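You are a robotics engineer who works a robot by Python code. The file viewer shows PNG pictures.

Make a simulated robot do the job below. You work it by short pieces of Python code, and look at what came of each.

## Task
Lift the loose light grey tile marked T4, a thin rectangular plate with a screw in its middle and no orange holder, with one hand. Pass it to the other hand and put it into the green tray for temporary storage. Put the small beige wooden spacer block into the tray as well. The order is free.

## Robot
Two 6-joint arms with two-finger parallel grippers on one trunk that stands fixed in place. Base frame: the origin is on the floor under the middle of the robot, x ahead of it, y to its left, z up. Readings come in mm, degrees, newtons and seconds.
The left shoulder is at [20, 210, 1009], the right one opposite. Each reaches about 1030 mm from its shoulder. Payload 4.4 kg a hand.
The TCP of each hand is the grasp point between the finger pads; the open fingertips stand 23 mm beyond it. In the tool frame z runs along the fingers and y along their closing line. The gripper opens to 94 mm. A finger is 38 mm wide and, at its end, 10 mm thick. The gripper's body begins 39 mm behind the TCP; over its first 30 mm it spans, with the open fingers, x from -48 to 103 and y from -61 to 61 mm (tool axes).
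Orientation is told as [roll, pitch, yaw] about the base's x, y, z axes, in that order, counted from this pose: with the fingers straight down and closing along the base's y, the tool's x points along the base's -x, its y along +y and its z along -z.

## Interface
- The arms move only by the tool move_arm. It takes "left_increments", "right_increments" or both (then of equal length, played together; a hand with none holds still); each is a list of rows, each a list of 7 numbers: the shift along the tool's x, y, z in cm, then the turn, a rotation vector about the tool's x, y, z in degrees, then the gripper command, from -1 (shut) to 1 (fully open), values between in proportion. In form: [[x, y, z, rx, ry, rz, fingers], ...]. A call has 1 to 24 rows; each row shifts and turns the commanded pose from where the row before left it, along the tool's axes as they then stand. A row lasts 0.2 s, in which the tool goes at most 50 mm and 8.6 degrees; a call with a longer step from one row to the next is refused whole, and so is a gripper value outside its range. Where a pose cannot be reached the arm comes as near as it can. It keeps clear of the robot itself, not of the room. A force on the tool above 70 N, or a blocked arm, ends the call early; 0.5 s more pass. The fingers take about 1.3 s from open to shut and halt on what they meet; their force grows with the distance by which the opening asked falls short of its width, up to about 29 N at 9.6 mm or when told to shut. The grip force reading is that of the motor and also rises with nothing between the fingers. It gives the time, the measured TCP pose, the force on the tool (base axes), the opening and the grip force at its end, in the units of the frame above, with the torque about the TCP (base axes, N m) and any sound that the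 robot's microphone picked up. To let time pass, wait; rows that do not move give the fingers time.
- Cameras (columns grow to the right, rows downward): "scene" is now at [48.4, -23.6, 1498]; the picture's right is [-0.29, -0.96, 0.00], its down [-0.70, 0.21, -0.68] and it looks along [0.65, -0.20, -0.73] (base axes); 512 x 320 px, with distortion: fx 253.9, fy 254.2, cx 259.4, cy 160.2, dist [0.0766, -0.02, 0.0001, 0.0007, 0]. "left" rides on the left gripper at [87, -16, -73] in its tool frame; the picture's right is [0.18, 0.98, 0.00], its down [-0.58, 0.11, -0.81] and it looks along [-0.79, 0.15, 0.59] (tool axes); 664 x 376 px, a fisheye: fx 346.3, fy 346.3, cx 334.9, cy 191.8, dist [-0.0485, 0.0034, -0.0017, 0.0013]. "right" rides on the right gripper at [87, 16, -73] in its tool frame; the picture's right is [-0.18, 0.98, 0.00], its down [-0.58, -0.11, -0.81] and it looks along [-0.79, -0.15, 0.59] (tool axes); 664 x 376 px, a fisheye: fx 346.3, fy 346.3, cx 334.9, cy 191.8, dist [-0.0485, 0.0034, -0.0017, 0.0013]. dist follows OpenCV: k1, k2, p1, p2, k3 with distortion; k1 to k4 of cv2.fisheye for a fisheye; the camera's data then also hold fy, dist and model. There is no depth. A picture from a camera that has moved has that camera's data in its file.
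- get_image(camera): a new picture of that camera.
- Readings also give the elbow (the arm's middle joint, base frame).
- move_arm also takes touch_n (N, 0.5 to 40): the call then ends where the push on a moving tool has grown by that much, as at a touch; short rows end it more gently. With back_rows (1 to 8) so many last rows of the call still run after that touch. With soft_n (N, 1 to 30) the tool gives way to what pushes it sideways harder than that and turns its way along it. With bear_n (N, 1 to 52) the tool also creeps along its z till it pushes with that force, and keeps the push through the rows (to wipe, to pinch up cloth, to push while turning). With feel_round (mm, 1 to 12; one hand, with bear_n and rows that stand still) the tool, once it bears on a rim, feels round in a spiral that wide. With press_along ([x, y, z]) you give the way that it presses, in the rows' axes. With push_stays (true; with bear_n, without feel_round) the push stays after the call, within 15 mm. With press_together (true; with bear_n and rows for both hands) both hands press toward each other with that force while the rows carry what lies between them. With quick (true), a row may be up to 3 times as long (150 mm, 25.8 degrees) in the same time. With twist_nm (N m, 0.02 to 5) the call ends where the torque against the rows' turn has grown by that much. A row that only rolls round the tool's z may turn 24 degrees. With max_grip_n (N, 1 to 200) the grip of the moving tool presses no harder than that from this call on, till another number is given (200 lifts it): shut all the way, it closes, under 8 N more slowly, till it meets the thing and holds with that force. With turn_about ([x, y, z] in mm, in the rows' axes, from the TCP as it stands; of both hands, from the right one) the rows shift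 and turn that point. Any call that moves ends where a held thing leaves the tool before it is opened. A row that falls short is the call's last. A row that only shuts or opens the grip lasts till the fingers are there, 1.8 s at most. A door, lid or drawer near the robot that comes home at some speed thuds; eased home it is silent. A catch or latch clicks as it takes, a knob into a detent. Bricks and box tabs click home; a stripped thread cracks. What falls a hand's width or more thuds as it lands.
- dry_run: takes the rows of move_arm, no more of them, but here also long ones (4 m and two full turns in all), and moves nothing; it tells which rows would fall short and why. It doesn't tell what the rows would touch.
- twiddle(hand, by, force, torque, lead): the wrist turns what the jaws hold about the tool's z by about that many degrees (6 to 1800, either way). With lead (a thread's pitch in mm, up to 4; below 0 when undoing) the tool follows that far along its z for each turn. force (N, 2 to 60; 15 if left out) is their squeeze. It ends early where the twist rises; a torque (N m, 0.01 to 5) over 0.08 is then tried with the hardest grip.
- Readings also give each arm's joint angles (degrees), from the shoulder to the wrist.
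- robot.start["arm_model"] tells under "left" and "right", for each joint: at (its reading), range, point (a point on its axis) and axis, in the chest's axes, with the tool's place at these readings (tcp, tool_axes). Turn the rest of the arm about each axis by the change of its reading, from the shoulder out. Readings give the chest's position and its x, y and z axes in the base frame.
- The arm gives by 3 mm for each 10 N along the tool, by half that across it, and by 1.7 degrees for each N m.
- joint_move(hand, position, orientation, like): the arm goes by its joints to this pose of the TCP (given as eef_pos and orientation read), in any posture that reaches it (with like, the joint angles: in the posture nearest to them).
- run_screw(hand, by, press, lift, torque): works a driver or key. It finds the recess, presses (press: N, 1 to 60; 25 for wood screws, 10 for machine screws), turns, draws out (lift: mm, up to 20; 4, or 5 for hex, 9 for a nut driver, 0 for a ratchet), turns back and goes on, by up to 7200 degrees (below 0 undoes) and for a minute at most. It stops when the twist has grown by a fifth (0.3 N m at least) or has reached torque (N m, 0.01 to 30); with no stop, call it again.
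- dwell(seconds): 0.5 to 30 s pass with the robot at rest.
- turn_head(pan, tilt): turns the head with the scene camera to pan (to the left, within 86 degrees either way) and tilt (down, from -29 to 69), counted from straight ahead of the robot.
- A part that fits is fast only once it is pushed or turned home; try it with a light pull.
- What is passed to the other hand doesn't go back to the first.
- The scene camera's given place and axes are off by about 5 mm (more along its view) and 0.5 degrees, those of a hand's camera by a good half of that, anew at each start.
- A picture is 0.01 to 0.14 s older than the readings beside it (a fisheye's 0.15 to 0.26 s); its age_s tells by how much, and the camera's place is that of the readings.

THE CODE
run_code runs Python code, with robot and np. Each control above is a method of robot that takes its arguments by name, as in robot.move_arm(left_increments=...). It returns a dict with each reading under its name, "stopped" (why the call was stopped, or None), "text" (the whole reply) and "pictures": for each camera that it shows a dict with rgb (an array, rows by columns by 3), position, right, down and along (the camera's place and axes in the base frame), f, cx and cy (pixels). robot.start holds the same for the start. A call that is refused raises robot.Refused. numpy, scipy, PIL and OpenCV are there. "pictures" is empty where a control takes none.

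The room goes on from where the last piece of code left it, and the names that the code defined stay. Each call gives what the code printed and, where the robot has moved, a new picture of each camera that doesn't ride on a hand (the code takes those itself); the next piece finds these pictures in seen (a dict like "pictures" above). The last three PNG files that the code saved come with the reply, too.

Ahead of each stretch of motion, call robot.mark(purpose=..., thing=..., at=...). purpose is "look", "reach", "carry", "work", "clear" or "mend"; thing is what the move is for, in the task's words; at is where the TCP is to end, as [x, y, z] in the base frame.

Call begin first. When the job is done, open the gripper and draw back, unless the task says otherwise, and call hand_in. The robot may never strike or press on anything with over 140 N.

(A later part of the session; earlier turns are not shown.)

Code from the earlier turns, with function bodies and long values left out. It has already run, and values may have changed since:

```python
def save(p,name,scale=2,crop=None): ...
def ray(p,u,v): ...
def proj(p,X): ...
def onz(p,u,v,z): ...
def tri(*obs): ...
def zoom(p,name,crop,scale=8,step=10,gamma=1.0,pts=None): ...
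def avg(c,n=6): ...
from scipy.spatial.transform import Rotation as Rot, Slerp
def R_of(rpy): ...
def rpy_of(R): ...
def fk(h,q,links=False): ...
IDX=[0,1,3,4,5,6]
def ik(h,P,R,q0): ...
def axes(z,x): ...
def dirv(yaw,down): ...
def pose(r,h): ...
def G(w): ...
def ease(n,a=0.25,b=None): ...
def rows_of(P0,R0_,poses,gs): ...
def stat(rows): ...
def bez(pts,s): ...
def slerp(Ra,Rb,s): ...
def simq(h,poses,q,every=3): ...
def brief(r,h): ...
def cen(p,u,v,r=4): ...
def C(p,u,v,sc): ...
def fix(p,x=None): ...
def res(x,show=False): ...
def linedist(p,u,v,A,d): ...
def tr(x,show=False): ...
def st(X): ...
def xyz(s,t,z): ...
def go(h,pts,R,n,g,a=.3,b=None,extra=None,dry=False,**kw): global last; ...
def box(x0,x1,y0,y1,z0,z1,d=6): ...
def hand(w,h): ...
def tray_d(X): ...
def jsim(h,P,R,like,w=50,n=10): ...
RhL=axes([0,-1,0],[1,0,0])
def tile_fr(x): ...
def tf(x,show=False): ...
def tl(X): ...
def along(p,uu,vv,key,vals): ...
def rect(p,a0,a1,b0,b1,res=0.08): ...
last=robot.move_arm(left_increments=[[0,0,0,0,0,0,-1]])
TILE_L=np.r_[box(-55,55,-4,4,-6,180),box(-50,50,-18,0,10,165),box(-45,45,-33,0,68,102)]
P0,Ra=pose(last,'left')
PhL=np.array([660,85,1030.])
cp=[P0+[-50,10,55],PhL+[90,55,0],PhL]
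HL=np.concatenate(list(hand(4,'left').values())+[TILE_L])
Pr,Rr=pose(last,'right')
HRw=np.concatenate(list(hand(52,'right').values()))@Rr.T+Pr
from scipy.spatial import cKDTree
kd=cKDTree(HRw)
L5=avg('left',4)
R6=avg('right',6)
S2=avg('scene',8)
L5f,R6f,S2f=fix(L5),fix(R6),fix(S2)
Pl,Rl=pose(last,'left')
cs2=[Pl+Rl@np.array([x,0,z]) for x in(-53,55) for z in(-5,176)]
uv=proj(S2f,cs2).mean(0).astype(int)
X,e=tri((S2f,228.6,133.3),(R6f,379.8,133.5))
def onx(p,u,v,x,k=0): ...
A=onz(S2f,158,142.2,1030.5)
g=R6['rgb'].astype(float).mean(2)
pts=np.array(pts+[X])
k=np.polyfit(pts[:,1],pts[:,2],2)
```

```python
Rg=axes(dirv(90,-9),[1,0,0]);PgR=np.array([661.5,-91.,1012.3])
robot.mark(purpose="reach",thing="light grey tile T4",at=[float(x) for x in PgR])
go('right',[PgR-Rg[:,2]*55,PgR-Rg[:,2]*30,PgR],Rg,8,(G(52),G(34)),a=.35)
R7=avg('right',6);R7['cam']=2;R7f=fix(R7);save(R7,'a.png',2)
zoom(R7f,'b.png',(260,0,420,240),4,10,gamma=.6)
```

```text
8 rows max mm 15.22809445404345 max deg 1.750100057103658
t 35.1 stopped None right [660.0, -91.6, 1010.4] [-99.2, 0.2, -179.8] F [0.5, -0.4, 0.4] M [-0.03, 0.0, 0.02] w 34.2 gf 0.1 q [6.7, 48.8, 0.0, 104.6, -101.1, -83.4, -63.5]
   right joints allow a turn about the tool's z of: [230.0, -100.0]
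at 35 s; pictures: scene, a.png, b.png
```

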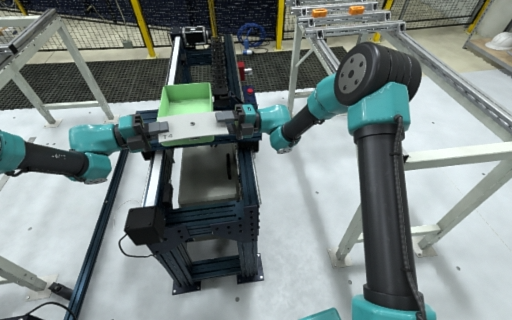

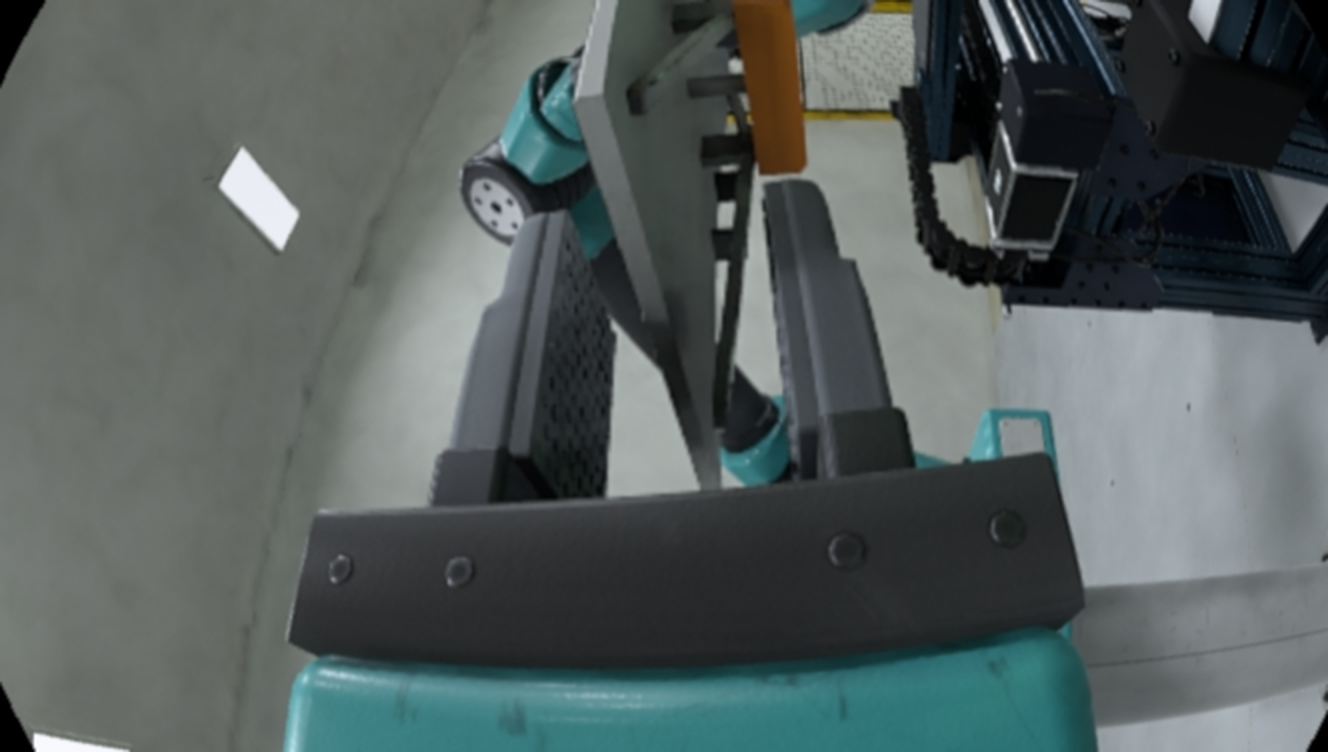

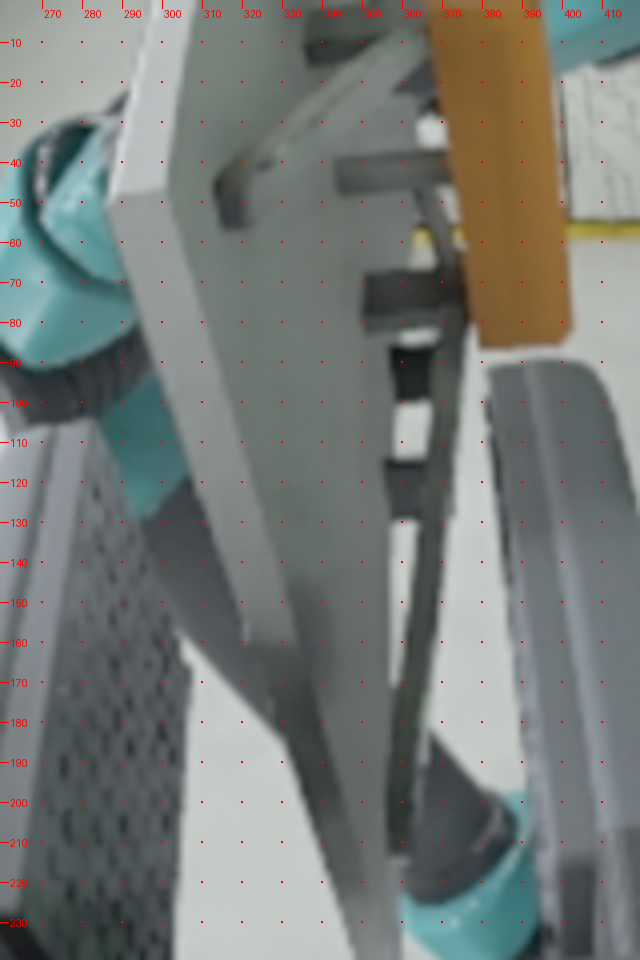

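```python
Pr,Rr=pose(last,'right')
def intool(p,P,R,uu,vv,k,val):
    o,d=ray(p,uu,vv);o=R.T@(o-P);d=R.T@d;return o+d*(val-o[k])/d[k]
for x in (55,57,59): print('corner',intool(R7f,Pr,Rr,286.5,48,0,x),intool(R7f,Pr,Rr,300,47,0,x))
for z in (-5,-8): print('edge',[intool(R7f,Pr,Rr,*uv,2,z) for uv in [(321,158),(332.5,158),(348,235),(359.5,235)]])
print('far long edge underside',[intool(R7f,Pr,Rr,*uv,0,-53) for uv in [(357,165),(357,135),(358,105),(363,55),(364,30)]])
print('bar',[intool(R7f,Pr,Rr,*uv,2,75) for uv in [(402,82),(396,10),(379,85),(367,10)]])
print('fingers',[intool(R7f,Pr,Rr,*uv,0,19) for uv in [(382,92),(283,106)]])
```

```text
corner [55.  -2.9 -6.1] [55.   0.3 -6.8]
corner [57.  -1.9 -9.8] [ 57.    1.1 -10.5]
corner [ 59.   -0.9 -13.6] [ 59.    1.9 -14.3]
edge [array([16.1, -3.3, -5. ]), array([15.5,  0. , -5. ]), array([-31.7,  -2.5,  -5. ]), array([-32.5,   2.2,  -5. ])]
edge [array([19.4, -2.5, -8. ]), array([18.8,  0.7, -8. ]), array([-26.3,  -1.7,  -8. ]), array([-27.1,   2.7,  -8. ])]
far long edge underside [array([-53. ,   0.2,  50. ]), array([-53. ,   1.1,  73.3]), array([-53. ,   2.9, 101.2]), array([-53. ,   9.7, 163.5]), array([-53. ,  13.3, 207.9])]
bar [array([-18.9,  29.9,  75. ]), array([24. , 30.1, 75. ]), array([-19.3,  17.6,  75. ]), array([25.5, 16.9, 75. ])]
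fingers [array([19. , 17.3, 19.2]), array([ 19. , -17. ,  19.1])]
at 35 s; pictures: none, as the robot has not moved
```

```python
last=robot.move_arm(right_increments=[[0,0,0,0,0,0,-1]]);brief(last,'right');brief(last,'left')
if 1<last['right_width']<6.5 and last['right_grasp_force']>20:
    Pout=np.array([600,270,1040.])
    robot.mark(purpose="clear",thing="light grey tile T4",at=[float(x) for x in Pout])
    P0,Ra=pose(last,'left')
    poses=[(bez([P0,P0+[0,110,0],Pout],s),Ra) for s in ease(9,.4)]
    rows=[[0,0,0,0,0,0,G(45)]]+rows_of(P0,Ra,poses,1.0);stat(rows)
    last=robot.move_arm(left_increments=rows);brief(last,'left');brief(last,'right')
R8=avg('right',6);R8['cam']=2;R8f=fix(R8);save(R8,'a.png',2)
zoom(R8f,'b.png',(260,0,420,240),4,10,gamma=.6)
S3=avg('scene',8);S3['cam']=0;S3f=fix(S3);zoom(S3f,'c.png',(140,90,250,160),10,10)
```

```text
t 36.1 stopped None right [660.0, -91.8, 1010.7] [-99.3, 0.2, -179.8] F [0.6, 0.1, 1.2] M [0.05, -0.01, -0.04] w 3.8 gf 29.7 q [6.7, 48.8, 0.0, 104.6, -101.0, -83.5, -63.6]
   right joints allow a turn about the tool's z of: [230.0, -100.0]
t 36.1 stopped None left [660.7, 87.0, 1028.4] [89.5, 0.2, -180.0] F [-0.2, -0.3, -3.3] M [0.33, 0.01, 0.07] w 3.7 gf 29.6 q [5.6, 45.0, 0.0, 104.6, -105.4, -75.1, -58.8]
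   right joints allow a turn about the tool's z of: [230.0, -100.0]
10 rows max mm 35.76658305034091 max deg 0.0
t 39.1 stopped None left [599.2, 271.7, 1036.5] [90.2, 0.3, -179.9] F [1.0, 0.4, 0.0] M [-0.01, -0.01, 0.0] w 94.1 gf 0.1 q [23.6, 37.3, 0.0, 106.6, -120.4, -86.9, -57.5]
   left joints allow a turn about the tool's z of: [110.0, -230.0]
t 39.1 stopped None right [659.9, -91.7, 1010.2] [-98.9, 0.2, -179.8] F [0.2, 0.0, 0.9] M [-0.17, -0.02, 0.03] w 3.8 gf 29.2 q [6.7, 48.8, 0.0, 104.6, -101.2, -83.2, -63.5]
   left joints allow a turn about the tool's z of: [110.0, -230.0]
at 39 s; pictures: scene, a.png, b.png, c.png
```

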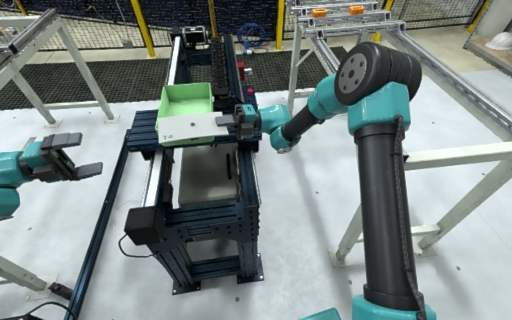

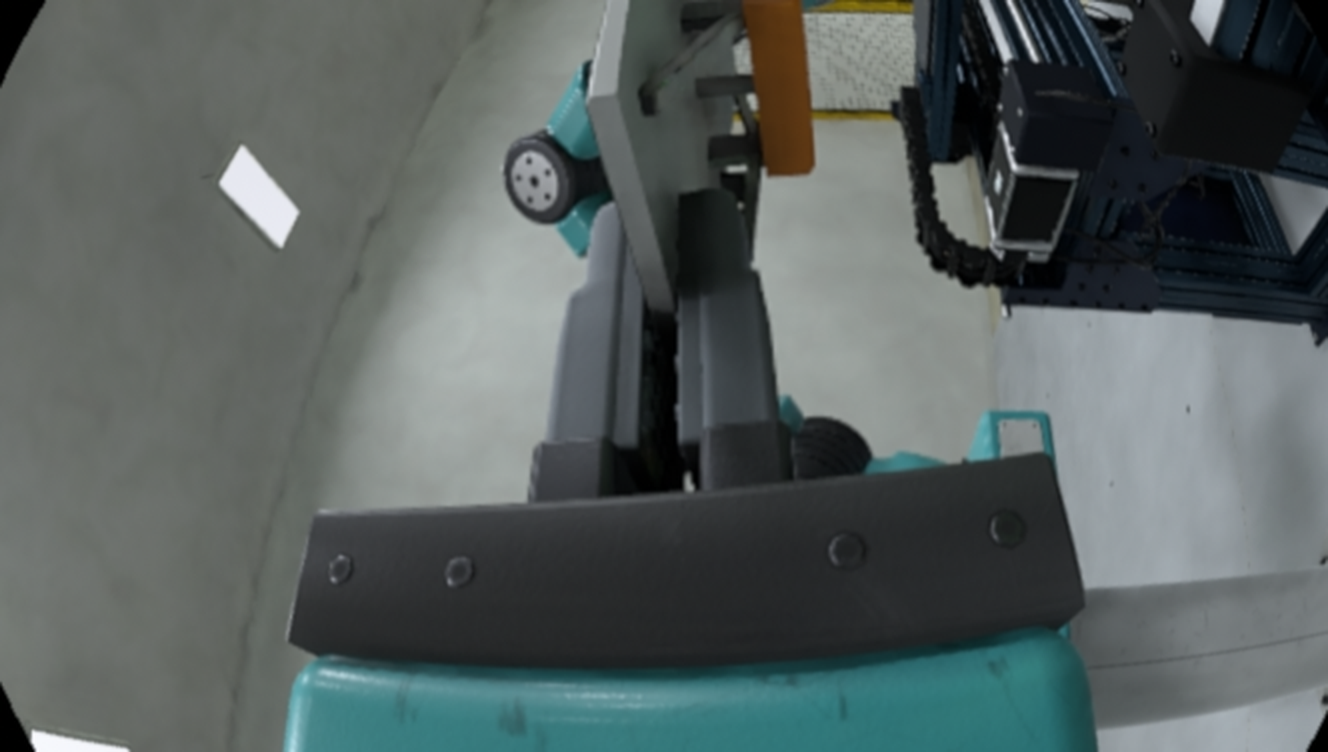

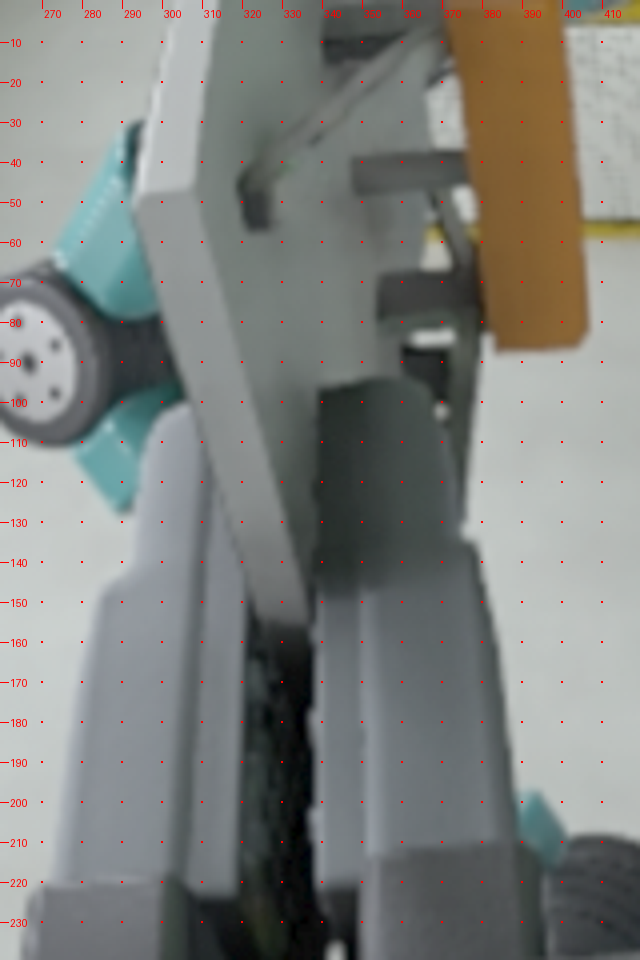

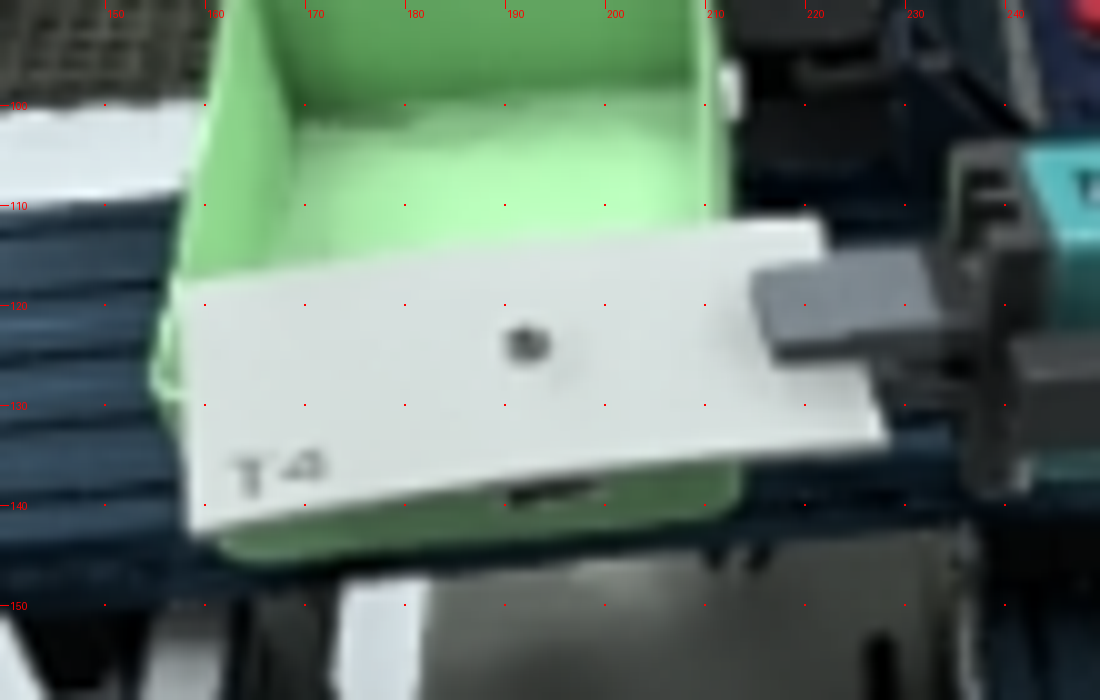

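```python
Pr,Rr=pose(last,'right')
print('far long edge underside',[intool(R8f,Pr,Rr,*uv,0,-54) for uv in [(365.5,60),(367,45),(367.5,30)]])
print('free corners',[intool(S3f,Pr,Rr,*uv,1,10) for uv in [(158.4,143.2),(156.6,118.3)]])
zs=np.linspace(-7,183,30);TILE_R=np.array([[x,np.interp(z,[0,50,100,140,183],[0,.5,3,7,12.5])+dy,z] for z in zs for x in np.linspace(-55,57,15) for dy in(-2,2)])
TILE_R=np.r_[TILE_R,box(-22,50,18,34,75,100),box(-48,48,4,18,70,108)]
def Rpl(th): return axes(dirv(-9,th),dirv(-99,0))
TC=197
Ppl=xyz(929,TC,919);Pab=xyz(890,TC-4,1000)
q0=np.array(last['right_joint angles']);qab,e=ik('right',Pab,Rpl(18),[-18,65,0,60,-100,30,5]);print(qab,e)
HR=np.concatenate(list(hand(4,'right').values()))
Pl,Rl=pose(last,'left');kd=cKDTree(np.concatenate(list(hand(94,'left').values()))@Rl.T+Pl)
for s in np.linspace(0,1,13):
    p,r=fk('right',q0+(qab-q0)*s);print(st(p),r[:,2],r[:,1],'tip',st(p+r@[0,14,183]),tray_d(HR@r.T+p).min().round(),tray_d(TILE_R@r.T+p).min().round(),kd.query(np.r_[HR,TILE_R]@r.T+p)[0].min().round())
q=qab
for s in ease(8,.35):
    p=bez([Pab,Ppl+[0,0,60],Ppl+[0,0,14]],s);r=slerp(Rpl(18),Rpl(30),s);q,e=ik('right',p,r,q)
    print(st(p),q,round(e,1),tray_d(HR@r.T+p),tray_d(TILE_R@r.T+p))
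```

```text
far long edge underside [array([-54. ,  11.6, 160.9]), array([-54. ,  14.4, 185.1]), array([-54. ,  16.9, 213.6])]
free corners [array([-58.6,  10. , 183.2]), array([ 51.7,  10. , 183.9])]
[ -18.    67.2    0.    68.4 -128.5   42.    35.2] 4.338152182361181e-13
[ 665.2   17.4 1010.4] [-0.   1.   0.2] [ 0.   0.2 -1. ] tip [ 634.8  197.8 1025.2] 99.0 135.0 159.0
[680.7  46.7 983.6] [ 0.  1. -0.] [-0.1 -0.  -1. ] tip [653.3 227.3 965.1] 67.0 96.0 129.0
[698.5  71.5 958.1] [ 0.1  1.  -0.2] [-0.2 -0.2 -1. ] tip [678.  246.9 908.2] 49.0 62.0 128.0
[718.6  92.1 935.6] [ 0.1  0.9 -0.4] [-0.3 -0.3 -0.9] tip [709.2 257.9 857.4] 40.0 28.0 160.0
[740.9 109.1 917.4] [ 0.2  0.8 -0.5] [-0.4 -0.4 -0.8] tip [746.6 261.4 815.2] 26.0 0.0 204.0
[764.9 123.1 904.5] [ 0.3  0.7 -0.6] [-0.5 -0.4 -0.8] tip [789.2 259.1 783.7] 7.0 0.0 238.0
[789.9 134.9 898. ] [ 0.4  0.6 -0.7] [-0.5 -0.4 -0.7] tip [835.5 252.5 764.7] 0.0 0.0 260.0
[814.6 145.1 898.4] [ 0.5  0.5 -0.7] [-0.6 -0.4 -0.7] tip [883.5 243.1 759.3] 0.0 0.0 270.0
[837.9 154.6 906. ] [ 0.6  0.4 -0.7] [-0.6 -0.3 -0.7] tip [930.8 232.3 768.1] 0.0 0.0 262.0
[858.5 163.7 920.6] [ 0.7  0.2 -0.7] [-0.6 -0.3 -0.8] tip [974.7 221.2 790.7] 3.0 0.0 236.0
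[874.9 172.9 941.8] [ 0.8  0.1 -0.6] [-0.6 -0.2 -0.8] tip [1012.5  210.7  826.4] 14.0 0.0 202.0
[885.7 182.7 968.7] [ 0.9 -0.  -0.5] [-0.5 -0.  -0.9] tip [1041.6  201.5  873.6] 35.0 8.0 163.0
[ 890.  193. 1000.] [ 0.9 -0.1 -0.3] [-0.3  0.  -1. ] tip [1059.7  193.8  930.1] 62.0 36.0 130.0
[892.6 193.3 998.5] [ -17.9   67.5    0.    67.6 -127.6   41.5   34.3] 0.0 [ 63.3 204.8  80.1  60.5 134. ] [130.2  46.9  74.4  33.5 108. ]
[900.  194.  993.7] [ -17.9   68.7    0.    65.3 -125.1   40.1   31.8] 0.0 [ 62.3 196.3  76.8  56.9 130.4] [131.5  37.2  72.1  25.8  99.5]
[910.3 195.1 984.7] [ -17.8   70.5    0.    61.8 -120.6   38.1   27.4] 0.0 [ 59.7 183.7  70.2  50.1 123.4] [132.6  23.6  70.2  14.7  84.6]
[919.3 196.  972.7] [ -17.7   72.6    0.    58.2 -115.4   36.4   22.5] 0.0 [ 55.1 171.   61.   41.2 113.9] [132.3  15.6  70.7  12.2  66. ]
[925.3 196.6 958.9] [ -17.7   74.4    0.    55.3 -110.4   35.2   17.8] 0.0 [ 48.3 159.4  50.1  31.4 102.5] [130.3  13.   71.1  11.6  45.8]
[928.3 196.9 945.1] [ -17.7   75.9    0.    53.2 -106.2   34.4   14.1] 0.0 [ 40.3 151.4  38.9  23.3  91. ] [127.   13.4  71.3  11.4  26.5]
[929.  197.  936.1] [ -17.7   76.7    0.    52.4 -103.9   34.1   12.1] 0.0 [ 34.6 148.   31.6  20.   83.3] [124.5  14.8  71.3  11.3  14.1]
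[929. 197. 933.] [ -17.7   77.     0.    52.1 -103.2   34.    11.5] 0.0 [ 32.6 147.2  29.   19.5  80.7] [123.6  15.5  71.3  11.3   9.9]
at 39 s; pictures: none, as the robot has not moved
```

```python
def Rpl(th,yaw=-9,roll=0): return axes(dirv(yaw,th),dirv(yaw-90,0))@Rot.from_euler('z',roll,degrees=True).as_matrix()
for yaw in (-14,-9,-4):
  for th,z in ((28,914),(30,919),(32,915),(34,915)):
    q,e=ik('right',xyz(927,TC,z),Rpl(th,yaw),[-18,77,0,52,-100,33,10]);print(yaw,th,z,q[[0,1,3]],np.array([q[4]+180,-q[5],q[6]-180]))
for roll in (0,3,5):
  print('roll',roll)
  go('right',[Pr+[60,0,40],Pab+[-40,-20,20],Ppl+[0,0,70],Ppl],Rpl(30,-9,roll),20,-1,dry=True)
```

```text
-14 28 914 [-17.9  79.6  50.5] [  74.2  -39.1 -163.3]
-14 30 919 [-18.4  79.4  49.5] [  79.2  -38.8 -167.7]
-14 32 915 [-18.7  79.9  48.2] [  83.5  -38.5 -171.5]
-14 34 915 [-19.1  80.2  46.6] [  88.5  -38.5 -176. ]
-9 28 914 [-16.7  77.8  53.6] [  69.   -34.5 -161.2]
-9 30 919 [-17.3  77.5  52.9] [  74.5  -34.  -166. ]
-9 32 915 [-17.6  78.   51.8] [  79.2  -33.7 -170.2]
-9 34 915 [-18.1  78.3  50.4] [  84.8  -33.7 -175.2]
-4 28 914 [-15.4  76.4  55.8] [  63.6  -29.8 -159.1]
-4 30 919 [-16.   76.1  55.3] [  69.7  -29.2 -164.5]
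-4 32 915 [-16.4  76.5  54.3] [  75.   -28.9 -169.2]
-4 34 915 [-17.   76.7  53.2] [  81.2  -28.9 -174.8]
roll 0
20 rows max mm 33.32727416476559 max deg 7.4800651996947485
2 [ 674.3  -89.8 1017.6] [  5.8  47.6   0.  105.1 -96.4 -79.  -62.4] 0.0
5 [ 730.2  -66.9 1027.7] [  0.4  46.9   0.  103.6 -79.9 -64.7 -61.1] 0.0
8 [ 816.3  -19.7 1019.6] [ -8.9  51.4   0.   93.8 -54.3 -42.8 -65.2] 0.0
11 [892.2  21.1 994.3] [-17.3  60.5   0.   72.5 -12.4 -18.1 -90.9] 0.0
13 [927.5  37.4 969.5] [ -16.6   67.9    0.    48.8   71.8   -9.8 -172. ] 11.4
14 [938.3  41.6 955.9] [ -17.4   70.7    0.    46.    73.6  -16.5 -172. ] 22.2
15 [944.4  43.6 943.6] [ -17.9   72.8    0.    43.9   75.2  -21.7 -172. ] 30.3
16 [947.3  44.5 933.3] [ -18.3   74.3    0.    42.4   76.5  -25.7 -172. ] 36.0
17 [948.3  44.8 925.5] [ -18.6   75.4    0.    41.4   77.4  -28.4 -172. ] 39.7
18 [948.6  44.9 920.6] [ -18.7   76.     0.    40.9   78.   -30.1 -172. ] 41.8
19 [948.6  44.9 919. ] [ -18.7   76.2    0.    40.7   78.2  -30.6 -172. ] 42.4
right hand would fall short: row 13, 14, 15, 16, 17, 19 (row 13: the arm can't take that pose from this posture; short by 5.0 mm and 1.0 degrees; another posture of the arm reaches the last pose)
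roll 3
20 rows max mm 33.32727416476559 max deg 7.520180549007516
2 [ 674.3  -89.8 1017.6] [  5.8  47.6   0.  105.2 -96.3 -79.1 -62.4] 0.0
5 [ 730.2  -66.9 1027.7] [  0.4  47.    0.  103.7 -79.5 -65.1 -60.9] 0.0
8 [ 816.3  -19.7 1019.6] [ -8.9  51.5   0.   93.9 -53.3 -43.4 -64.7] 0.0
11 [892.2  21.1 994.3] [-17.3  60.5   0.   72.6 -11.8 -18.9 -89.5] 0.0
13 [927.5  37.4 969.5] [ -16.5   68.     0.    48.4   74.1   -9.9 -172. ] 9.2
14 [938.3  41.6 955.9] [ -17.3   70.8    0.    45.4   76.1  -16.6 -172. ] 19.8
15 [944.4  43.6 943.6] [ -17.8   73.     0.    43.1   77.7  -21.9 -172. ] 27.6
16 [947.3  44.5 933.3] [ -18.2   74.6    0.    41.5   79.1  -25.9 -172. ] 33.1
17 [948.3  44.8 925.5] [ -18.5   75.7    0.    40.4   80.1  -28.7 -172. ] 36.6
18 [948.6  44.9 920.6] [ -18.6   76.3    0.    39.8   80.7  -30.3 -172. ] 38.6
19 [948.6  44.9 919. ] [ -18.6   76.5    0.    39.6   80.9  -30.9 -172. ] 39.3
right hand would fall short: row 14, 15, 16, 17, 19 (row 14: the arm can't take that pose from this posture; short by 19.0 mm and 7.0 degrees; another posture of the arm reaches the last pose)
roll 5
20 rows max mm 33.32727416476559 max deg 7.549215694529218
2 [ 674.3  -89.8 1017.6] [  5.8  47.6   0.  105.2 -96.2 -79.2 -62.4] 0.0
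5 [ 730.2  -66.9 1027.7] [  0.4  47.    0.  103.8 -79.1 -65.3 -60.7] 0.0
8 [ 816.3  -19.7 1019.6] [ -9.   51.5   0.   93.9 -52.7 -43.8 -64.4] 0.0
11 [892.2  21.1 994.3] [-17.3  60.6   0.   72.7 -11.4 -19.4 -88.6] 0.0
13 [927.5  37.4 969.5] [ -16.4   68.1    0.    48.1   75.6   -9.9 -172. ] 7.8
14 [938.3  41.6 955.9] [ -17.2   70.9    0.    44.9   77.7  -16.7 -172. ] 18.1
15 [944.4  43.6 943.6] [ -17.8   73.1    0.    42.6   79.4  -22.  -172. ] 25.8
16 [947.3  44.5 933.3] [ -18.1   74.7    0.    40.9   80.8  -26.  -172. ] 31.1
17 [948.3  44.8 925.5] [ -18.4   75.8    0.    39.7   81.8  -28.8 -172. ] 34.6
18 [948.6  44.9 920.6] [ -18.5   76.5    0.    39.1   82.4  -30.5 -172. ] 36.5
19 [948.6  44.9 919. ] [ -18.6   76.7    0.    38.9   82.7  -31.  -172. ] 37.1
right hand would fall short: row 14, 15, 16, 17, 19 (row 14: the arm can't take that pose from this posture; short by 19.0 mm and 7.0 degrees; another posture of the arm reaches the last pose)
at 39 s; pictures: scene
```

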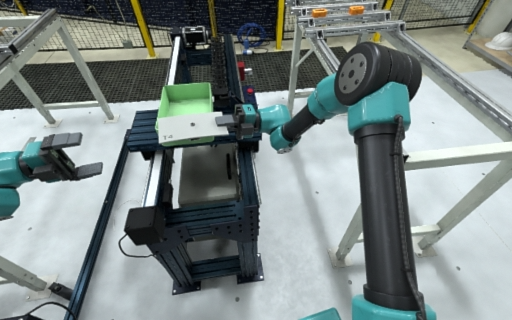

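```python
TC=195
Ppl=xyz(928,TC,920);Pr,Rr=pose(last,'right')
Rs=Rpl(-8.9,90.2);dR=Rot.from_matrix(Rs.T@Rr).as_rotvec();print(np.degrees(dR))
def carry(s):
    p=bez([Pr,Pr+[70,25,12],xyz(850,TC-22,1030),xyz(905,TC-6,1005),Ppl+[0,0,62],Ppl+[0,0,14]],s)
    yaw=float(bez([90.2,50,0,-9,-9,-9],s));th=float(bez([-8.9,-8,-4,10,26,30],s))
    return p,Rpl(th,yaw)@Rot.from_rotvec(dR*(1-s)).as_matrix()
fine=np.linspace(0,1,81);fp=[carry(s) for s in fine];q=np.array(last['right_joint angles']);qs=[]
for p,r in fp: q,e=ik('right',p,r,q);qs.append(q)
qs=np.array(qs)
cost=[np.linalg.norm([np.linalg.norm(b[0]-a[0])/25,Rot.from_matrix(a[1].T@b[1]).magnitude()*57.3/7,np.abs(dq).max()/13]) for a,b,dq in zip(fp,fp[1:],np.diff(qs,axis=0))]
cum=np.r_[0,np.cumsum(cost)];cum/=cum[-1]
poses=[carry(s) for s in np.interp(ease(24,.18,.35),cum,fine)]
q=np.array(last['right_joint angles'])
for p,r in poses:
    q,e=ik('right',p,r,q);print(st(p),q,round(e,1),tray_d(HR@r.T+p).min().round(),tray_d(TILE_R@r.T+p),kd.query(np.r_[HR,TILE_R]@r.T+p)[0].min().round())
rows=rows_of(Pr,Rr,poses,-1);stat(rows);print(robot.dry_run(right_increments=rows)['text'])
```

```text
[ 0.  -0.  -0.2]
[ 667.6   16.6 1010.5] [   6.7   48.7    0.   104.8 -100.3  -82.6  -63.8] 0.0 102.0 [131.7 391.8 135.9 174.  194.2] 160.0
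[ 672.4   19.5 1011.3] [  6.2  48.3   0.  105.7 -97.2 -81.  -65.1] 0.0 105.0 [125.9 387.5 130.4 166.  190.6] 156.0
[ 680.5   24.6 1012.6] [  5.1  47.8   0.  106.9 -91.9 -78.5 -67.4] 0.0 110.0 [117.2 379.7 122.5 154.9 185.4] 152.0
[ 692.1   32.6 1014.2] [  3.4  47.3   0.  108.3 -84.2 -75.3 -70.6] 0.0 105.0 [107.3 356.2 113.7 144.7 179.9] 155.0
[ 706.4   43.2 1015.9] [  0.9  47.1   0.  109.3 -74.4 -71.8 -74.7] 0.0 98.0 [ 99.5 322.3 107.2 140.4 175.9] 170.0
[ 721.2   54.5 1017.3] [ -1.9  47.2   0.  109.5 -64.2 -68.6 -78.8] 0.0 90.0 [ 96.5 290.2 105.2 135.7 174.4] 194.0
[ 736.3   66.3 1018.3] [ -4.9  47.6   0.  108.8 -53.8 -65.6 -83.1] 0.0 83.0 [ 96.4 260.4 106.  130.1 174.4] 217.0
[ 751.7   78.6 1019. ] [ -7.9  48.4   0.  107.1 -43.3 -62.7 -87.3] 0.0 75.0 [ 95.9 232.8 106.3 126.3 173.9] 234.0
[ 767.5   91.1 1019.2] [-10.9  49.5   0.  104.4 -32.8 -59.6 -91.8] 0.0 68.0 [ 94.7 207.3 106.  123.3 172.7] 257.0
[ 783.6  103.8 1019. ] [-13.7  50.9   0.  100.8 -22.2 -56.2 -96.7] 0.0 63.0 [ 95.5 183.8 105.2 119.2 170.9] 268.0
[ 800.1  116.6 1018.3] [ -16.2   52.7    0.    96.1  -11.6  -52.6 -102.2] 0.0 59.0 [101.  162.2 103.7 113.7 168.1] 270.0
[ 816.8  129.3 1016.9] [ -18.4   54.7    0.    90.3   -0.7  -48.7 -108.7] 0.0 59.0 [109.9 142.  101.6 106.7 164.4] 253.0
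[ 833.6  141.7 1014.7] [ -20.1   57.     0.    83.6   10.7  -44.7 -116.5] 0.0 58.0 [115.8 122.9  98.9  97.8 158.8] 235.0
[ 850.2  153.4 1011.6] [ -21.3   59.5    0.    75.9   22.8  -40.8 -126. ] 0.0 56.0 [115.3 104.3  95.5  86.9 151.4] 213.0
[ 866.3  164.  1007.4] [ -21.9   62.2    0.    67.6   35.9  -37.2 -137.3] 0.0 55.0 [117.4  85.8  91.6  74.  142.5] 187.0
[ 881.2  173.2 1002. ] [ -21.9   65.     0.    59.2   49.8  -34.4 -150.2] 0.0 55.0 [121.1  67.   87.3  59.2 131.9] 168.0
[893.7 180.3 995.8] [ -21.4   67.6    0.    51.6   63.   -32.8 -163. ] 0.0 55.0 [125.   49.2  82.2  44.  120.3] 156.0
[904.8 186.  988.2] [ -20.8   70.1    0.    45.7   72.8  -32.4 -172. ] 4.4 55.0 [128.5  31.   74.   27.6 102.2] 151.0
[916.  190.9 976.5] [ -20.4   71.9    0.    43.4   74.8  -32.4 -172. ] 20.8 45.0 [130.8  14.4  68.9  14.1  77.4] 151.0
[923.  193.5 964. ] [ -19.9   73.     0.    42.4   76.4  -31.9 -172. ] 32.4 37.0 [130.4  13.1  68.7  13.9  54.3] 155.0
[926.4 194.6 952. ] [ -19.5   73.8    0.    42.    77.4  -31.4 -172. ] 39.2 29.0 [128.1  14.   69.1  13.6  35.3] 158.0
[927.7 194.9 942.3] [ -19.2   74.3    0.    41.9   78.   -31.  -172. ] 42.4 24.0 [125.5  15.3  69.3  13.4  21.6] 160.0
[928.  195.  936.1] [ -19.    74.7    0.    41.8   78.2  -30.8 -172. ] 43.4 22.0 [123.6  16.2  69.3  13.3  13.5] 160.0
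[928. 195. 934.] [ -19.    74.8    0.    41.8   78.3  -30.8 -172. ] 43.6 22.0 [123.   16.5  69.3  13.3  10.9] 160.0
24 rows max mm 21.061445958700077 max deg 7.520891718883394
right hand would fall short: row 18, 19, 20, 21, 22 (row 18: joint 6 at its end (1 is at the shoulder); short by 4.0 mm and 1.0 degrees; another posture of the arm reaches the last pose)
at 39 s; pictures: scene
```

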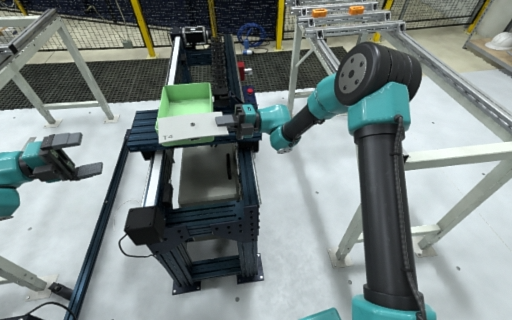

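```python
def jac(h,q):
    p,r=fk(h,q);J=[]
    for i in IDX:
        d=np.array(q,float);d[i]+=.01;p2,r2=fk(h,d);J.append(np.r_[(p2-p)/300,Rot.from_matrix(r2@r.T).as_rotvec()]/np.radians(.01))
    J=np.array(J).T;return round(float(np.sign(np.linalg.det(J))*np.linalg.svd(J)[1][-1]),3)
q0=np.array(last['right_joint angles']);qf,e=ik('right',Ppl,Rpl(30),[-18,77,0,52,-100,33,10]);print(qf,e,jac('right',q0),jac('right',qf))
ALL=np.r_[HR[::5],TILE_R[::2]];out=[]
for s_ in (850,890):
 for t_ in (165,190):
  for z in (1030,1060,1090):
   for th in (22,28,34):
    for yaw in (-9,0,8):
        qm,e=ik('right',xyz(s_,t_,z),Rpl(th,yaw),[-20,60,0,60,-115,25,20])
        if e>.1: continue
        cl=min(tray_d(ALL@r.T+p).min() for p,r in (fk('right',q0+(qm-q0)*s) for s in np.linspace(.3,1,11)))
        if cl>22: out.append((s_,t_,z,th,yaw,round(cl),jac('right',qm),qm))
for o in out: print(*o)
```

```text
[ -17.1   77.4    0.    52.9 -105.5   33.9   13.9] 1.8798032855332816e-13 -0.525 0.183
at 39 s; pictures: none, as the robot has not moved
```

```python
for s_,t_,z,th,yaw in [(850,165,1090,28,0),(850,165,1090,22,8),(850,165,1130,22,0),(800,120,1130,26,0),(850,165,1160,20,0),(780,60,1100,28,-3)]:
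    qm,e=ik('right',xyz(s_,t_,z),Rpl(th,yaw),[-20,60,0,60,-115,25,20]);print((s_,t_,z,th,yaw),qm,round(e,1),jac('right',qm))
    for s in (.3,.5,.6,.7,.8,.9):
        q=q0+(qm-q0)*s;p,r=fk('right',q);print('    ',st(p),st(p+r@[0,14,183]),r[:,0],jac('right',q),tray_d(ALL@r.T+p).min().round())
```

```text
(850, 165, 1090, 28, 0) [ -19.6   53.1    0.    79.5 -114.3   29.5   19.2] 0.0 0.221
     [720.9  95.9 970.8] [721.7 261.6 891.8] [ 0.9 -0.3 -0.2] -0.326 22.0
     [767.1 126.9 969.1] [808.4 261.3 851.1] [ 0.8 -0.6 -0.2] -0.174 0.0
     [790.3 137.9 978.9] [855.3 252.7 851.3] [ 0.7 -0.7 -0.1] -0.094 0.0
     [811.6 146.7 996.2] [901.1 240.2 866. ] [ 0.6 -0.8 -0.1] -0.014 0.0
     [ 829.7  153.9 1021. ] [942.9 225.  895.2] [ 0.4 -0.9 -0. ] 0.067 1.0
     [ 843.   159.9 1052.6] [977.8 208.  937.7] [ 0.2 -1.   0. ] 0.145 43.0
(850, 165, 1090, 22, 8) [ -15.8   52.2    0.    80.4 -140.    23.6   37.3] 0.0 0.216
     [703.3  87.7 962.1] [688.4 249.1 876.1] [ 0.9 -0.2 -0.2] -0.338 49.0
     [747.3 114.2 955.3] [772.2 243.9 827.9] [ 0.8 -0.5 -0.2] -0.196 0.0
     [772.4 124.4 964.2] [823.6 236.4 828.1] [ 0.7 -0.7 -0.1] -0.119 0.0
     [797.4 134.  982.4] [877.  228.4 846.6] [ 0.6 -0.8 -0. ] -0.038 0.0
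     [ 820.1  143.7 1009.9] [928.3 221.5 883.7] [ 0.5 -0.9  0. ] 0.045 0.0
     [ 838.3  154.  1046.2] [973.  216.5 938.3] [ 0.3 -1.   0. ] 0.13 43.0
(850, 165, 1130, 22, 0) [ -19.8   51.4    0.    79.1 -122.    30.8   24.9] 0.0 0.241
     [718.1  95.1 974.2] [716.7 259.  891.5] [ 0.9 -0.2 -0.2] -0.323 26.0
     [765.6 125.2 978. ] [807.6 256.7 857. ] [ 0.8 -0.6 -0.1] -0.169 0.0
     [789.9 136.  992.1] [857.8 247.8 863.3] [ 0.7 -0.7 -0.1] -0.087 0.0
     [ 812.4  144.9 1014.9] [907.  235.9 886.6] [ 0.6 -0.8 -0. ] -0.004 0.0
     [ 831.1  152.5 1046.1] [951.5 222.  926.3] [ 0.4 -0.9  0. ] 0.079 31.0
     [ 844.2  159.1 1084.9] [987.7 207.1 981.1] [ 0.2 -1.   0. ] 0.161 85.0
(800, 120, 1130, 26, 0) [ -18.7   42.9    0.    92.8 -123.7   31.2   28.3] 0.0 0.251
     [697.   85.1 979.4] [691.7 248.  895. ] [ 0.9 -0.2 -0.2] -0.328 51.0
     [731.5 105.8 983.1] [766.5 235.2 857.9] [ 0.8 -0.6 -0.2] -0.171 0.0
     [750.4 111.3 996.4] [810.3 220.7 861.7] [ 0.7 -0.7 -0.1] -0.088 0.0
     [ 768.4  114.9 1018. ] [854.6 203.2 882.1] [ 0.5 -0.8 -0.1] -0.003 9.0
     [ 783.9  117.2 1048. ] [896.  184.2 919. ] [ 0.4 -0.9  0. ] 0.083 40.0
     [ 795.   118.8 1085.7] [931.  164.7 971.4] [ 0.2 -1.   0. ] 0.168 89.0
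(850, 165, 1160, 20, 0) [ -20.5   50.2    0.    78.  -121.2   30.9   23.5] 0.0 0.239
     [720.8  95.7 981.4] [721.  259.9 899.3] [ 1.  -0.2 -0.2] -0.323 22.0
     [769.5 126.4 991.4] [814.6 258.6 872.3] [ 0.8 -0.6 -0.1] -0.169 0.0
     [ 794.   137.4 1008.9] [865.5 250.1 882.9] [ 0.7 -0.7 -0.1] -0.087 0.0
     [ 816.2  146.3 1035.1] [914.7 238.4 910.6] [ 0.6 -0.8 -0. ] -0.004 16.0
     [ 834.1  153.7 1069.8] [958.4 224.4 954.7] [ 0.4 -0.9  0. ] 0.079 59.0
     [ 845.9  159.9 1111.9] [ 992.9  208.8 1013.5] [ 0.2 -1.   0. ] 0.16 117.0
(780, 60, 1100, 28, -3) [ -14.3   39.     0.   101.5 -130.    32.9   35.2] 0.0 0.273
     [683.8  69.3 970.7] [675.4 229.8 882. ] [ 0.9 -0.3 -0.3] -0.327 66.0
     [712.1  76.3 967.1] [742.2 200.1 835. ] [ 0.8 -0.6 -0.2] -0.166 7.0
     [729.1  74.8 976.8] [783.8 176.9 834.4] [ 0.6 -0.7 -0.2] -0.08 0.0
     [746.3  71.5 995.1] [827.4 151.2 851.1] [ 0.5 -0.9 -0.1] 0.008 0.0
     [ 761.7   67.5 1022.2] [869.4 125.  885.2] [ 0.3 -0.9 -0. ] 0.097 3.0
     [ 773.5   63.4 1057.5] [906.2  99.9 936. ] [ 0.1 -1.   0. ] 0.186 43.0
at 39 s; pictures: none, as the robot has not moved
```

```python
PA=xyz(765,100,1052);RA=Rpl(20,52)
PB=xyz(895,186,1035);RB=Rpl(22,-7)
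q=q0.copy();cpA=[Pr+[45,35,25],PA]
for s in ease(9,.35):
    p=bez([Pr]+cpA,s);r=slerp(Rr,RA,s);q,e=ik('right',p,r,q);print(st(p),q,round(e,1),jac('right',q),tray_d(ALL@r.T+p).min().round(),kd.query(ALL@r.T+p)[0].min().round())
qA=q;qB,e=ik('right',PB,RB,[-20,60,0,60,-115,25,20]);print('B',qB,e)
for s in np.linspace(0,1,9):
    q=qA+(qB-qA)*s;p,r=fk('right',q);print('   ',st(p),st(p+r@[0,14,183]),r[:,0],jac('right',q),tray_d(ALL@r.T+p).min().round(),kd.query(ALL@r.T+p)[0].min().round())
cpC=[xyz(922,TC-1,1010),Ppl+[0,0,50],Ppl+[0,0,13]]
for s in ease(9,.35):
    p=bez([PB]+cpC,s);r=slerp(RB,Rpl(30),s);q,e=ik('right',p,r,q);print(st(p),q,round(e,1),jac('right',q),tray_d(HR@r.T+p),tray_d(TILE_R@r.T+p),kd.query(ALL@r.T+p)[0].min().round())
print([x for x in fk('right',qf,True)[2]])
```

```text
[ 668.2   18.  1011.6] [   6.5   48.4    0.   104.7 -100.5  -81.9  -63.3] 0.0 -0.52 109.0 159.0
[ 674.7   24.8 1015.5] [  5.5  47.4   0.  105.4 -97.8 -78.1 -62.8] 0.0 -0.503 111.0 151.0
[ 686.3   36.2 1021.9] [  3.6  45.9   0.  106.1 -93.4 -71.5 -62.2] 0.0 -0.471 113.0 142.0
[ 701.9   50.5 1029.5] [  0.9  44.3   0.  106.5 -87.7 -63.  -61.6] 0.0 -0.425 100.0 146.0
[ 718.8   64.9 1036.7] [ -2.1  43.2   0.  106.  -82.  -54.  -61.3] 0.0 -0.375 92.0 163.0
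[ 736.9   79.3 1043.3] [ -5.2  42.6   0.  104.5 -76.2 -44.7 -61.5] 0.0 -0.32 89.0 190.0
[ 752.2   90.8 1048.3] [ -7.8  42.6   0.  102.6 -71.4 -37.  -62. ] 0.0 -0.274 88.0 204.0
[ 761.8   97.7 1051.1] [ -9.4  42.8   0.  101.1 -68.4 -32.2 -62.6] 0.0 -0.246 84.0 213.0
[ 765.  100. 1052.] [ -9.9  42.9   0.  100.6 -67.3 -30.6 -62.8] 0.0 -0.236 83.0 217.0
B [ -18.6   64.3    0.    67.5 -120.    36.6   26.2] 2.321469626570904e-13
    [ 765.  100. 1052.] [845.4 246.6 976.3] [ 0.8 -0.6 -0. ] -0.236 83.0 217.0
    [ 779.7  117.  1032.8] [858.7 251.5 936.1] [ 0.7 -0.7 -0. ] -0.17 43.0 227.0
    [ 796.1  130.2 1016.9] [878.7 248.7 903.5] [ 0.7 -0.7 -0.1] -0.104 11.0 249.0
    [ 814.2  140.7 1005.4] [904.7 240.4 880.7] [ 0.6 -0.8 -0.1] -0.04 0.0 264.0
    [833.3 149.4 999.4] [935.7 229.  869.6] [ 0.5 -0.9 -0. ] 0.023 0.0 261.0
    [852.3 157.5 999.4] [969.5 216.7 871.1] [ 0.3 -0.9  0. ] 0.086 0.0 242.0
    [ 869.9  165.7 1005.6] [1003.4  205.5  886. ] [ 0.2 -1.   0. ] 0.146 6.0 209.0
    [ 884.6  175.1 1017.7] [1034.4  197.   913.8] [ 0. -1.  0.] 0.205 21.0 176.0
    [ 895.  186. 1035.] [1059.3  192.5  953.5] [-0.1 -1.  -0. ] 0.259 62.0 150.0
[ 897.2  186.6 1032.9] [ -18.6   64.7    0.    66.8 -119.3   36.4   25.5] 0.0 0.256 [ 99.5 217.  115.8  99.4 172.2] [160.4  63.7  85.6  55.7 131.3] 151.0
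[ 903.1  188.4 1026.3] [ -18.6   66.     0.    64.8 -117.4   35.9   23.7] 0.0 0.245 [ 96.  208.7 112.2  93.2 166.3] [158.2  54.   81.7  47.2 122.8] 154.0
[ 911.3  190.7 1014.2] [ -18.5   68.     0.    61.9 -114.5   35.2   20.9] 0.0 0.23 [ 89.2 195.7 102.   82.  155.3] [153.8  38.   75.8  32.5 107.6] 159.0
[918.8 192.8 997.4] [ -18.3   70.4    0.    58.8 -111.3   34.7   17.9] 0.0 0.213 [ 78.4 181.5  86.8  66.7 139.9] [147.1  20.6  71.4  15.2  87. ] 164.0
[923.8 194.1 979.2] [ -18.1   72.5    0.    56.4 -108.6   34.3   15.7] 0.0 0.201 [ 66.  169.2  70.3  50.8 123.2] [139.5  14.3  70.7  11.9  65.1] 167.0
[926.7 194.7 960.3] [ -17.9   74.3    0.    54.7 -106.4   34.1   14. ] 0.0 0.191 [ 52.3 158.2  53.2  35.6 105.8] [131.9  14.   70.1  12.2  42.5] 167.0
[927.8 195.  945.1] [ -17.7   75.6    0.    53.6 -105.    34.    13. ] 0.0 0.185 [ 41.1 151.7  39.4  25.6  91.8] [126.4  15.   69.6  12.7  24.3] 167.0
[928. 195. 936.] [ -17.6   76.3    0.    53.1 -104.2   34.    12.5] 0.0 0.182 [ 34.4 148.9  31.2  22.   83.4] [123.5  16.1  69.3  13.1  13.5] 167.0
[928. 195. 933.] [ -17.6   76.5    0.    53.  -104.    34.    12.4] 0.0 0.181 [ 32.1 148.2  28.6  21.5  80.7] [122.6  16.5  69.3  13.3   9.9] 167.0
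[array([  19.5, -147.4,  840.7]), array([  19.5, -208.6, 1008.4]), array([ 150.4, -181.2, 1051. ]), array([ 464.2, -101.2, 1113.7]), array([ 575.9,  -53.3, 1082.8]), array([ 795.9,   67.1, 1008.6]), array([855.8,  57.6, 973.6])]
at 39 s; pictures: none, as the robot has not moved
```

```python
from scipy.optimize import minimize
import time
CORN=np.array([[x,14.5,183] for x in(-55,57)]+[[x,34,100] for x in(-22,50)]+[[x,61,-39] for x in(-48,48)])
Rfin=Rpl(30)
def full(x):
    a=np.zeros(7);b=np.zeros(7);a[IDX]=x[:6];b[IDX]=x[6:];return a,b
def ang(a,b): return np.degrees(np.arccos(np.clip((np.trace(a.T@b)-1)/2,-1,1)))
def obj(x):
    a,b=full(x);ps=[fk('right',a+(b-a)*s) for s in np.linspace(0,1,6)]
    ch=[(Pr,Rr)]+ps+[(Ppl+[-6,0,85],Rpl(26))]
    Lg=sum(np.linalg.norm(p2-p1)+1.5*ang(r1,r2) for (p1,r1),(p2,r2) in zip(ch,ch[1:]))
    J=np.linalg.norm(a-q0)+np.linalg.norm(b-a)+np.linalg.norm(qf-b)
    pen=sum(max(0,940-(CORN@r.T+p)[:,2].min())**2 for p,r in ps)
    return Lg+.8*J+pen+300*sum(r[2,0]**2 for p,r in ps)
t0=time.time()
bd=[(-40,20),(20,90),(40,130),(-140,-40),(-84,-22),(-120,60),(-40,20),(20,90),(40,130),(-140,-60),(20,45),(-60,60)]
so=minimize(obj,np.r_[[-12,40,95,-85,-25,-35],[-21,55,70,-105,24,12]],bounds=bd,method='SLSQP',options={'maxiter':80,'eps':1e-3})
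qA,qB=full(so.x);print(qA,qB,so.fun,time.time()-t0)
for s in np.linspace(0,1,9):
    q=qA+(qB-qA)*s;p,r=fk('right',q);print('   ',st(p),st(p+r@[0,14,183]),r[:,0],r[:,2],jac('right',q),tray_d(ALL@r.T+p).min().round(),kd.query(ALL@r.T+p)[0].min().round())
```

```text
[  -9.    57.4    0.    69.2 -111.9  -22.   -12.9] [ -17.1   61.5    0.    66.5 -104.3   20.     3.5] 639.9494949387986 0.4975552558898926
    [ 874.9  158.6 1052.9] [960.2 287.8 954.3] [ 0.7 -0.7 -0. ] [ 0.6  0.6 -0.5] -0.125 60.0 281.0
    [ 882.1  163.1 1051. ] [977.5 283.4 950.3] [ 0.7 -0.7 -0. ] [ 0.6  0.6 -0.5] -0.092 56.0 292.0
    [ 888.5  166.8 1049.3] [993.2 277.5 947. ] [ 0.6 -0.8 -0. ] [ 0.7  0.5 -0.5] -0.058 53.0 299.0
    [ 893.8  169.8 1048. ] [1007.2  270.1  944.3] [ 0.5 -0.9 -0. ] [ 0.7  0.5 -0.5] -0.025 50.0 290.0
    [ 898.1  172.  1047. ] [1019.4  261.4  942.3] [ 0.5 -0.9 -0. ] [ 0.8  0.4 -0.5] 0.009 48.0 279.0
    [ 901.3  173.6 1046.2] [1029.8  251.6  940.9] [ 0.4 -0.9 -0. ] [ 0.8  0.3 -0.5] 0.042 47.0 263.0
    [ 903.4  174.7 1045.9] [1038.1  240.6  940.2] [ 0.3 -1.  -0. ] [ 0.8  0.2 -0.5] 0.075 46.0 245.0
    [ 904.3  175.2 1045.8] [1044.4  228.8  940.1] [ 0.2 -1.   0. ] [ 0.8  0.2 -0.5] 0.107 46.0 226.0
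    [ 904.   175.4 1046. ] [1048.7  216.1  940.7] [ 0.1 -1.   0. ] [ 0.9  0.1 -0.5] 0.137 46.0 208.0
at 39 s; pictures: none, as the robot has not moved
```

```python
PA,RA=fk('right',qA);PB,RB=fk('right',qB)
q=q0.copy();cpA=[(Pr+PA)/2+[0,0,25],PA]
for s in ease(12,.35):
    p=bez([Pr]+cpA,s);r=slerp(Rr,RA,s);q,e=ik('right',p,r,q);print(st(p),q,round(e,1),jac('right',q),tray_d(ALL@r.T+p).min().round(),kd.query(ALL@r.T+p)[0].min().round())
go('right',cpA,RA,12,-1,a=.35,dry=True)
q=qB.copy();cpC=[xyz(920,TC-4,1015),Ppl+[0,0,55],Ppl+[0,0,13]]
for s in ease(9,.35):
    p=bez([PB]+cpC,s);r=slerp(RB,Rpl(30),1-(1-s)**2.5);q,e=ik('right',p,r,q);print(st(p),q,round(e,1),jac('right',q),tray_d(HR@r.T+p),tray_d(TILE_R@r.T+p),kd.query(ALL@r.T+p)[0].min().round())
```

```text
[ 669.3   17.9 1011.6] [   6.6   48.7    0.   104.2 -100.8  -82.4  -63. ] 0.0 -0.521 108.0 160.0
[ 678.8   24.5 1015.7] [  5.7  48.4   0.  103.5 -99.2 -79.8 -61.7] 0.0 -0.507 107.0 154.0
[ 694.8   35.4 1022. ] [  4.3  48.    0.  102.2 -96.7 -75.4 -59.5] 0.0 -0.483 108.0 147.0
[ 717.1   50.7 1029.9] [  2.3  47.7   0.  100.1 -93.7 -69.  -56.6] 0.0 -0.447 102.0 149.0
[ 743.8   68.9 1037.8] [ -0.1  47.7   0.   97.1 -90.9 -60.9 -53.1] 0.0 -0.399 96.0 166.0
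[ 770.6   87.2 1044.1] [ -2.5  48.3   0.   93.4 -89.2 -52.5 -49.4] 0.0 -0.348 96.0 190.0
[ 797.3  105.5 1048.7] [ -4.8  49.5   0.   89.1 -88.9 -43.9 -45. ] 0.0 -0.292 93.0 203.0
[ 824.   123.8 1051.7] [ -6.8  51.3   0.   83.8 -90.9 -35.5 -39. ] 0.0 -0.233 82.0 226.0
[ 846.3  139.  1053. ] [ -8.1  53.5   0.   78.5 -95.8 -28.7 -31.4] 0.0 -0.182 72.0 251.0
[ 862.2  149.9 1053.2] [  -8.8   55.4    0.    73.8 -102.8  -24.5  -23. ] 0.0 -0.148 65.0 269.0
[ 871.7  156.4 1053. ] [  -8.9   56.9    0.    70.4 -109.3  -22.5  -15.8] 0.0 -0.13 61.0 278.0
[ 874.9  158.6 1052.9] [  -9.    57.4    0.    69.2 -111.9  -22.   -12.9] 0.0 -0.125 60.0 281.0
12 rows max mm 33.242429499689585 max deg 7.225372014985779
2 [ 691.4  -76.9 1022. ] [  4.3  48.    0.  102.2 -96.7 -75.4 -59.5] 0.0
5 [ 774.6  -38.  1044.1] [ -2.5  48.3   0.   93.4 -89.2 -52.5 -49.4] 0.0
8 [ 857.6    1.  1053. ] [ -8.1  53.5   0.   78.5 -95.8 -28.7 -31.4] 0.0
11 [ 889.    15.7 1052.9] [  -9.    57.4    0.    69.2 -111.9  -22.   -12.9] 0.0
every row is in reach
[ 905.3  176.6 1043.5] [ -17.3   62.1    0.    65.9 -104.    21.     3.8] 0.0 0.142 [116.6 214.4 122.4 127.4 191.5] [161.9  52.7  99.6  40.5 118.5] 204.0
[ 908.9  180.1 1035.6] [ -17.8   63.7    0.    64.1 -102.9   23.8    4.6] 0.0 0.155 [110.2 207.6 117.4 117.1 183.5] [163.1  45.   92.5  33.  111. ] 193.0
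[ 914.3  184.9 1021.8] [ -18.4   66.3    0.    61.2 -101.5   27.6    5.5] 0.0 0.17 [ 99.9 196.4 109.3 100.3 169.6] [158.5  33.2  82.7  20.1  97.7] 181.0
[ 919.8  189.4 1003.3] [ -18.8   69.4    0.    58.  -100.4   31.     6.5] 0.0 0.178 [ 87.2 183.3  98.7  79.6 151. ] [150.3  22.   74.7   8.6  79.7] 174.0
[923.9 192.4 983.7] [ -18.7   72.     0.    55.4 -100.2   33.     7.7] 0.0 0.18 [ 73.2 170.6  78.8  59.3 131.4] [141.8  19.1  70.8  11.4  60.4] 174.0
[926.6 194.2 963.3] [ -18.4   74.2    0.    53.7 -101.1   33.9    9.2] 0.0 0.179 [ 57.4 159.2  58.5  40.  110.9] [133.5  17.5  69.4  12.9  40.2] 170.0
[927.7 194.8 946.6] [ -18.    75.6    0.    53.1 -102.5   34.1   10.8] 0.0 0.18 [ 43.7 152.2  41.9  27.   94.2] [127.2  16.7  69.3  13.3  23.5] 168.0
[928.  195.  936.4] [ -17.7   76.3    0.    53.  -103.6   34.    11.9] 0.0 0.181 [ 35.1 149.   31.9  22.2  84.1] [123.7  16.5  69.3  13.3  13.3] 167.0
[928. 195. 933.] [ -17.6   76.5    0.    53.  -104.    34.    12.4] 0.0 0.181 [ 32.1 148.2  28.6  21.5  80.7] [122.6  16.5  69.3  13.3   9.9] 167.0
at 39 s; pictures: scene
```

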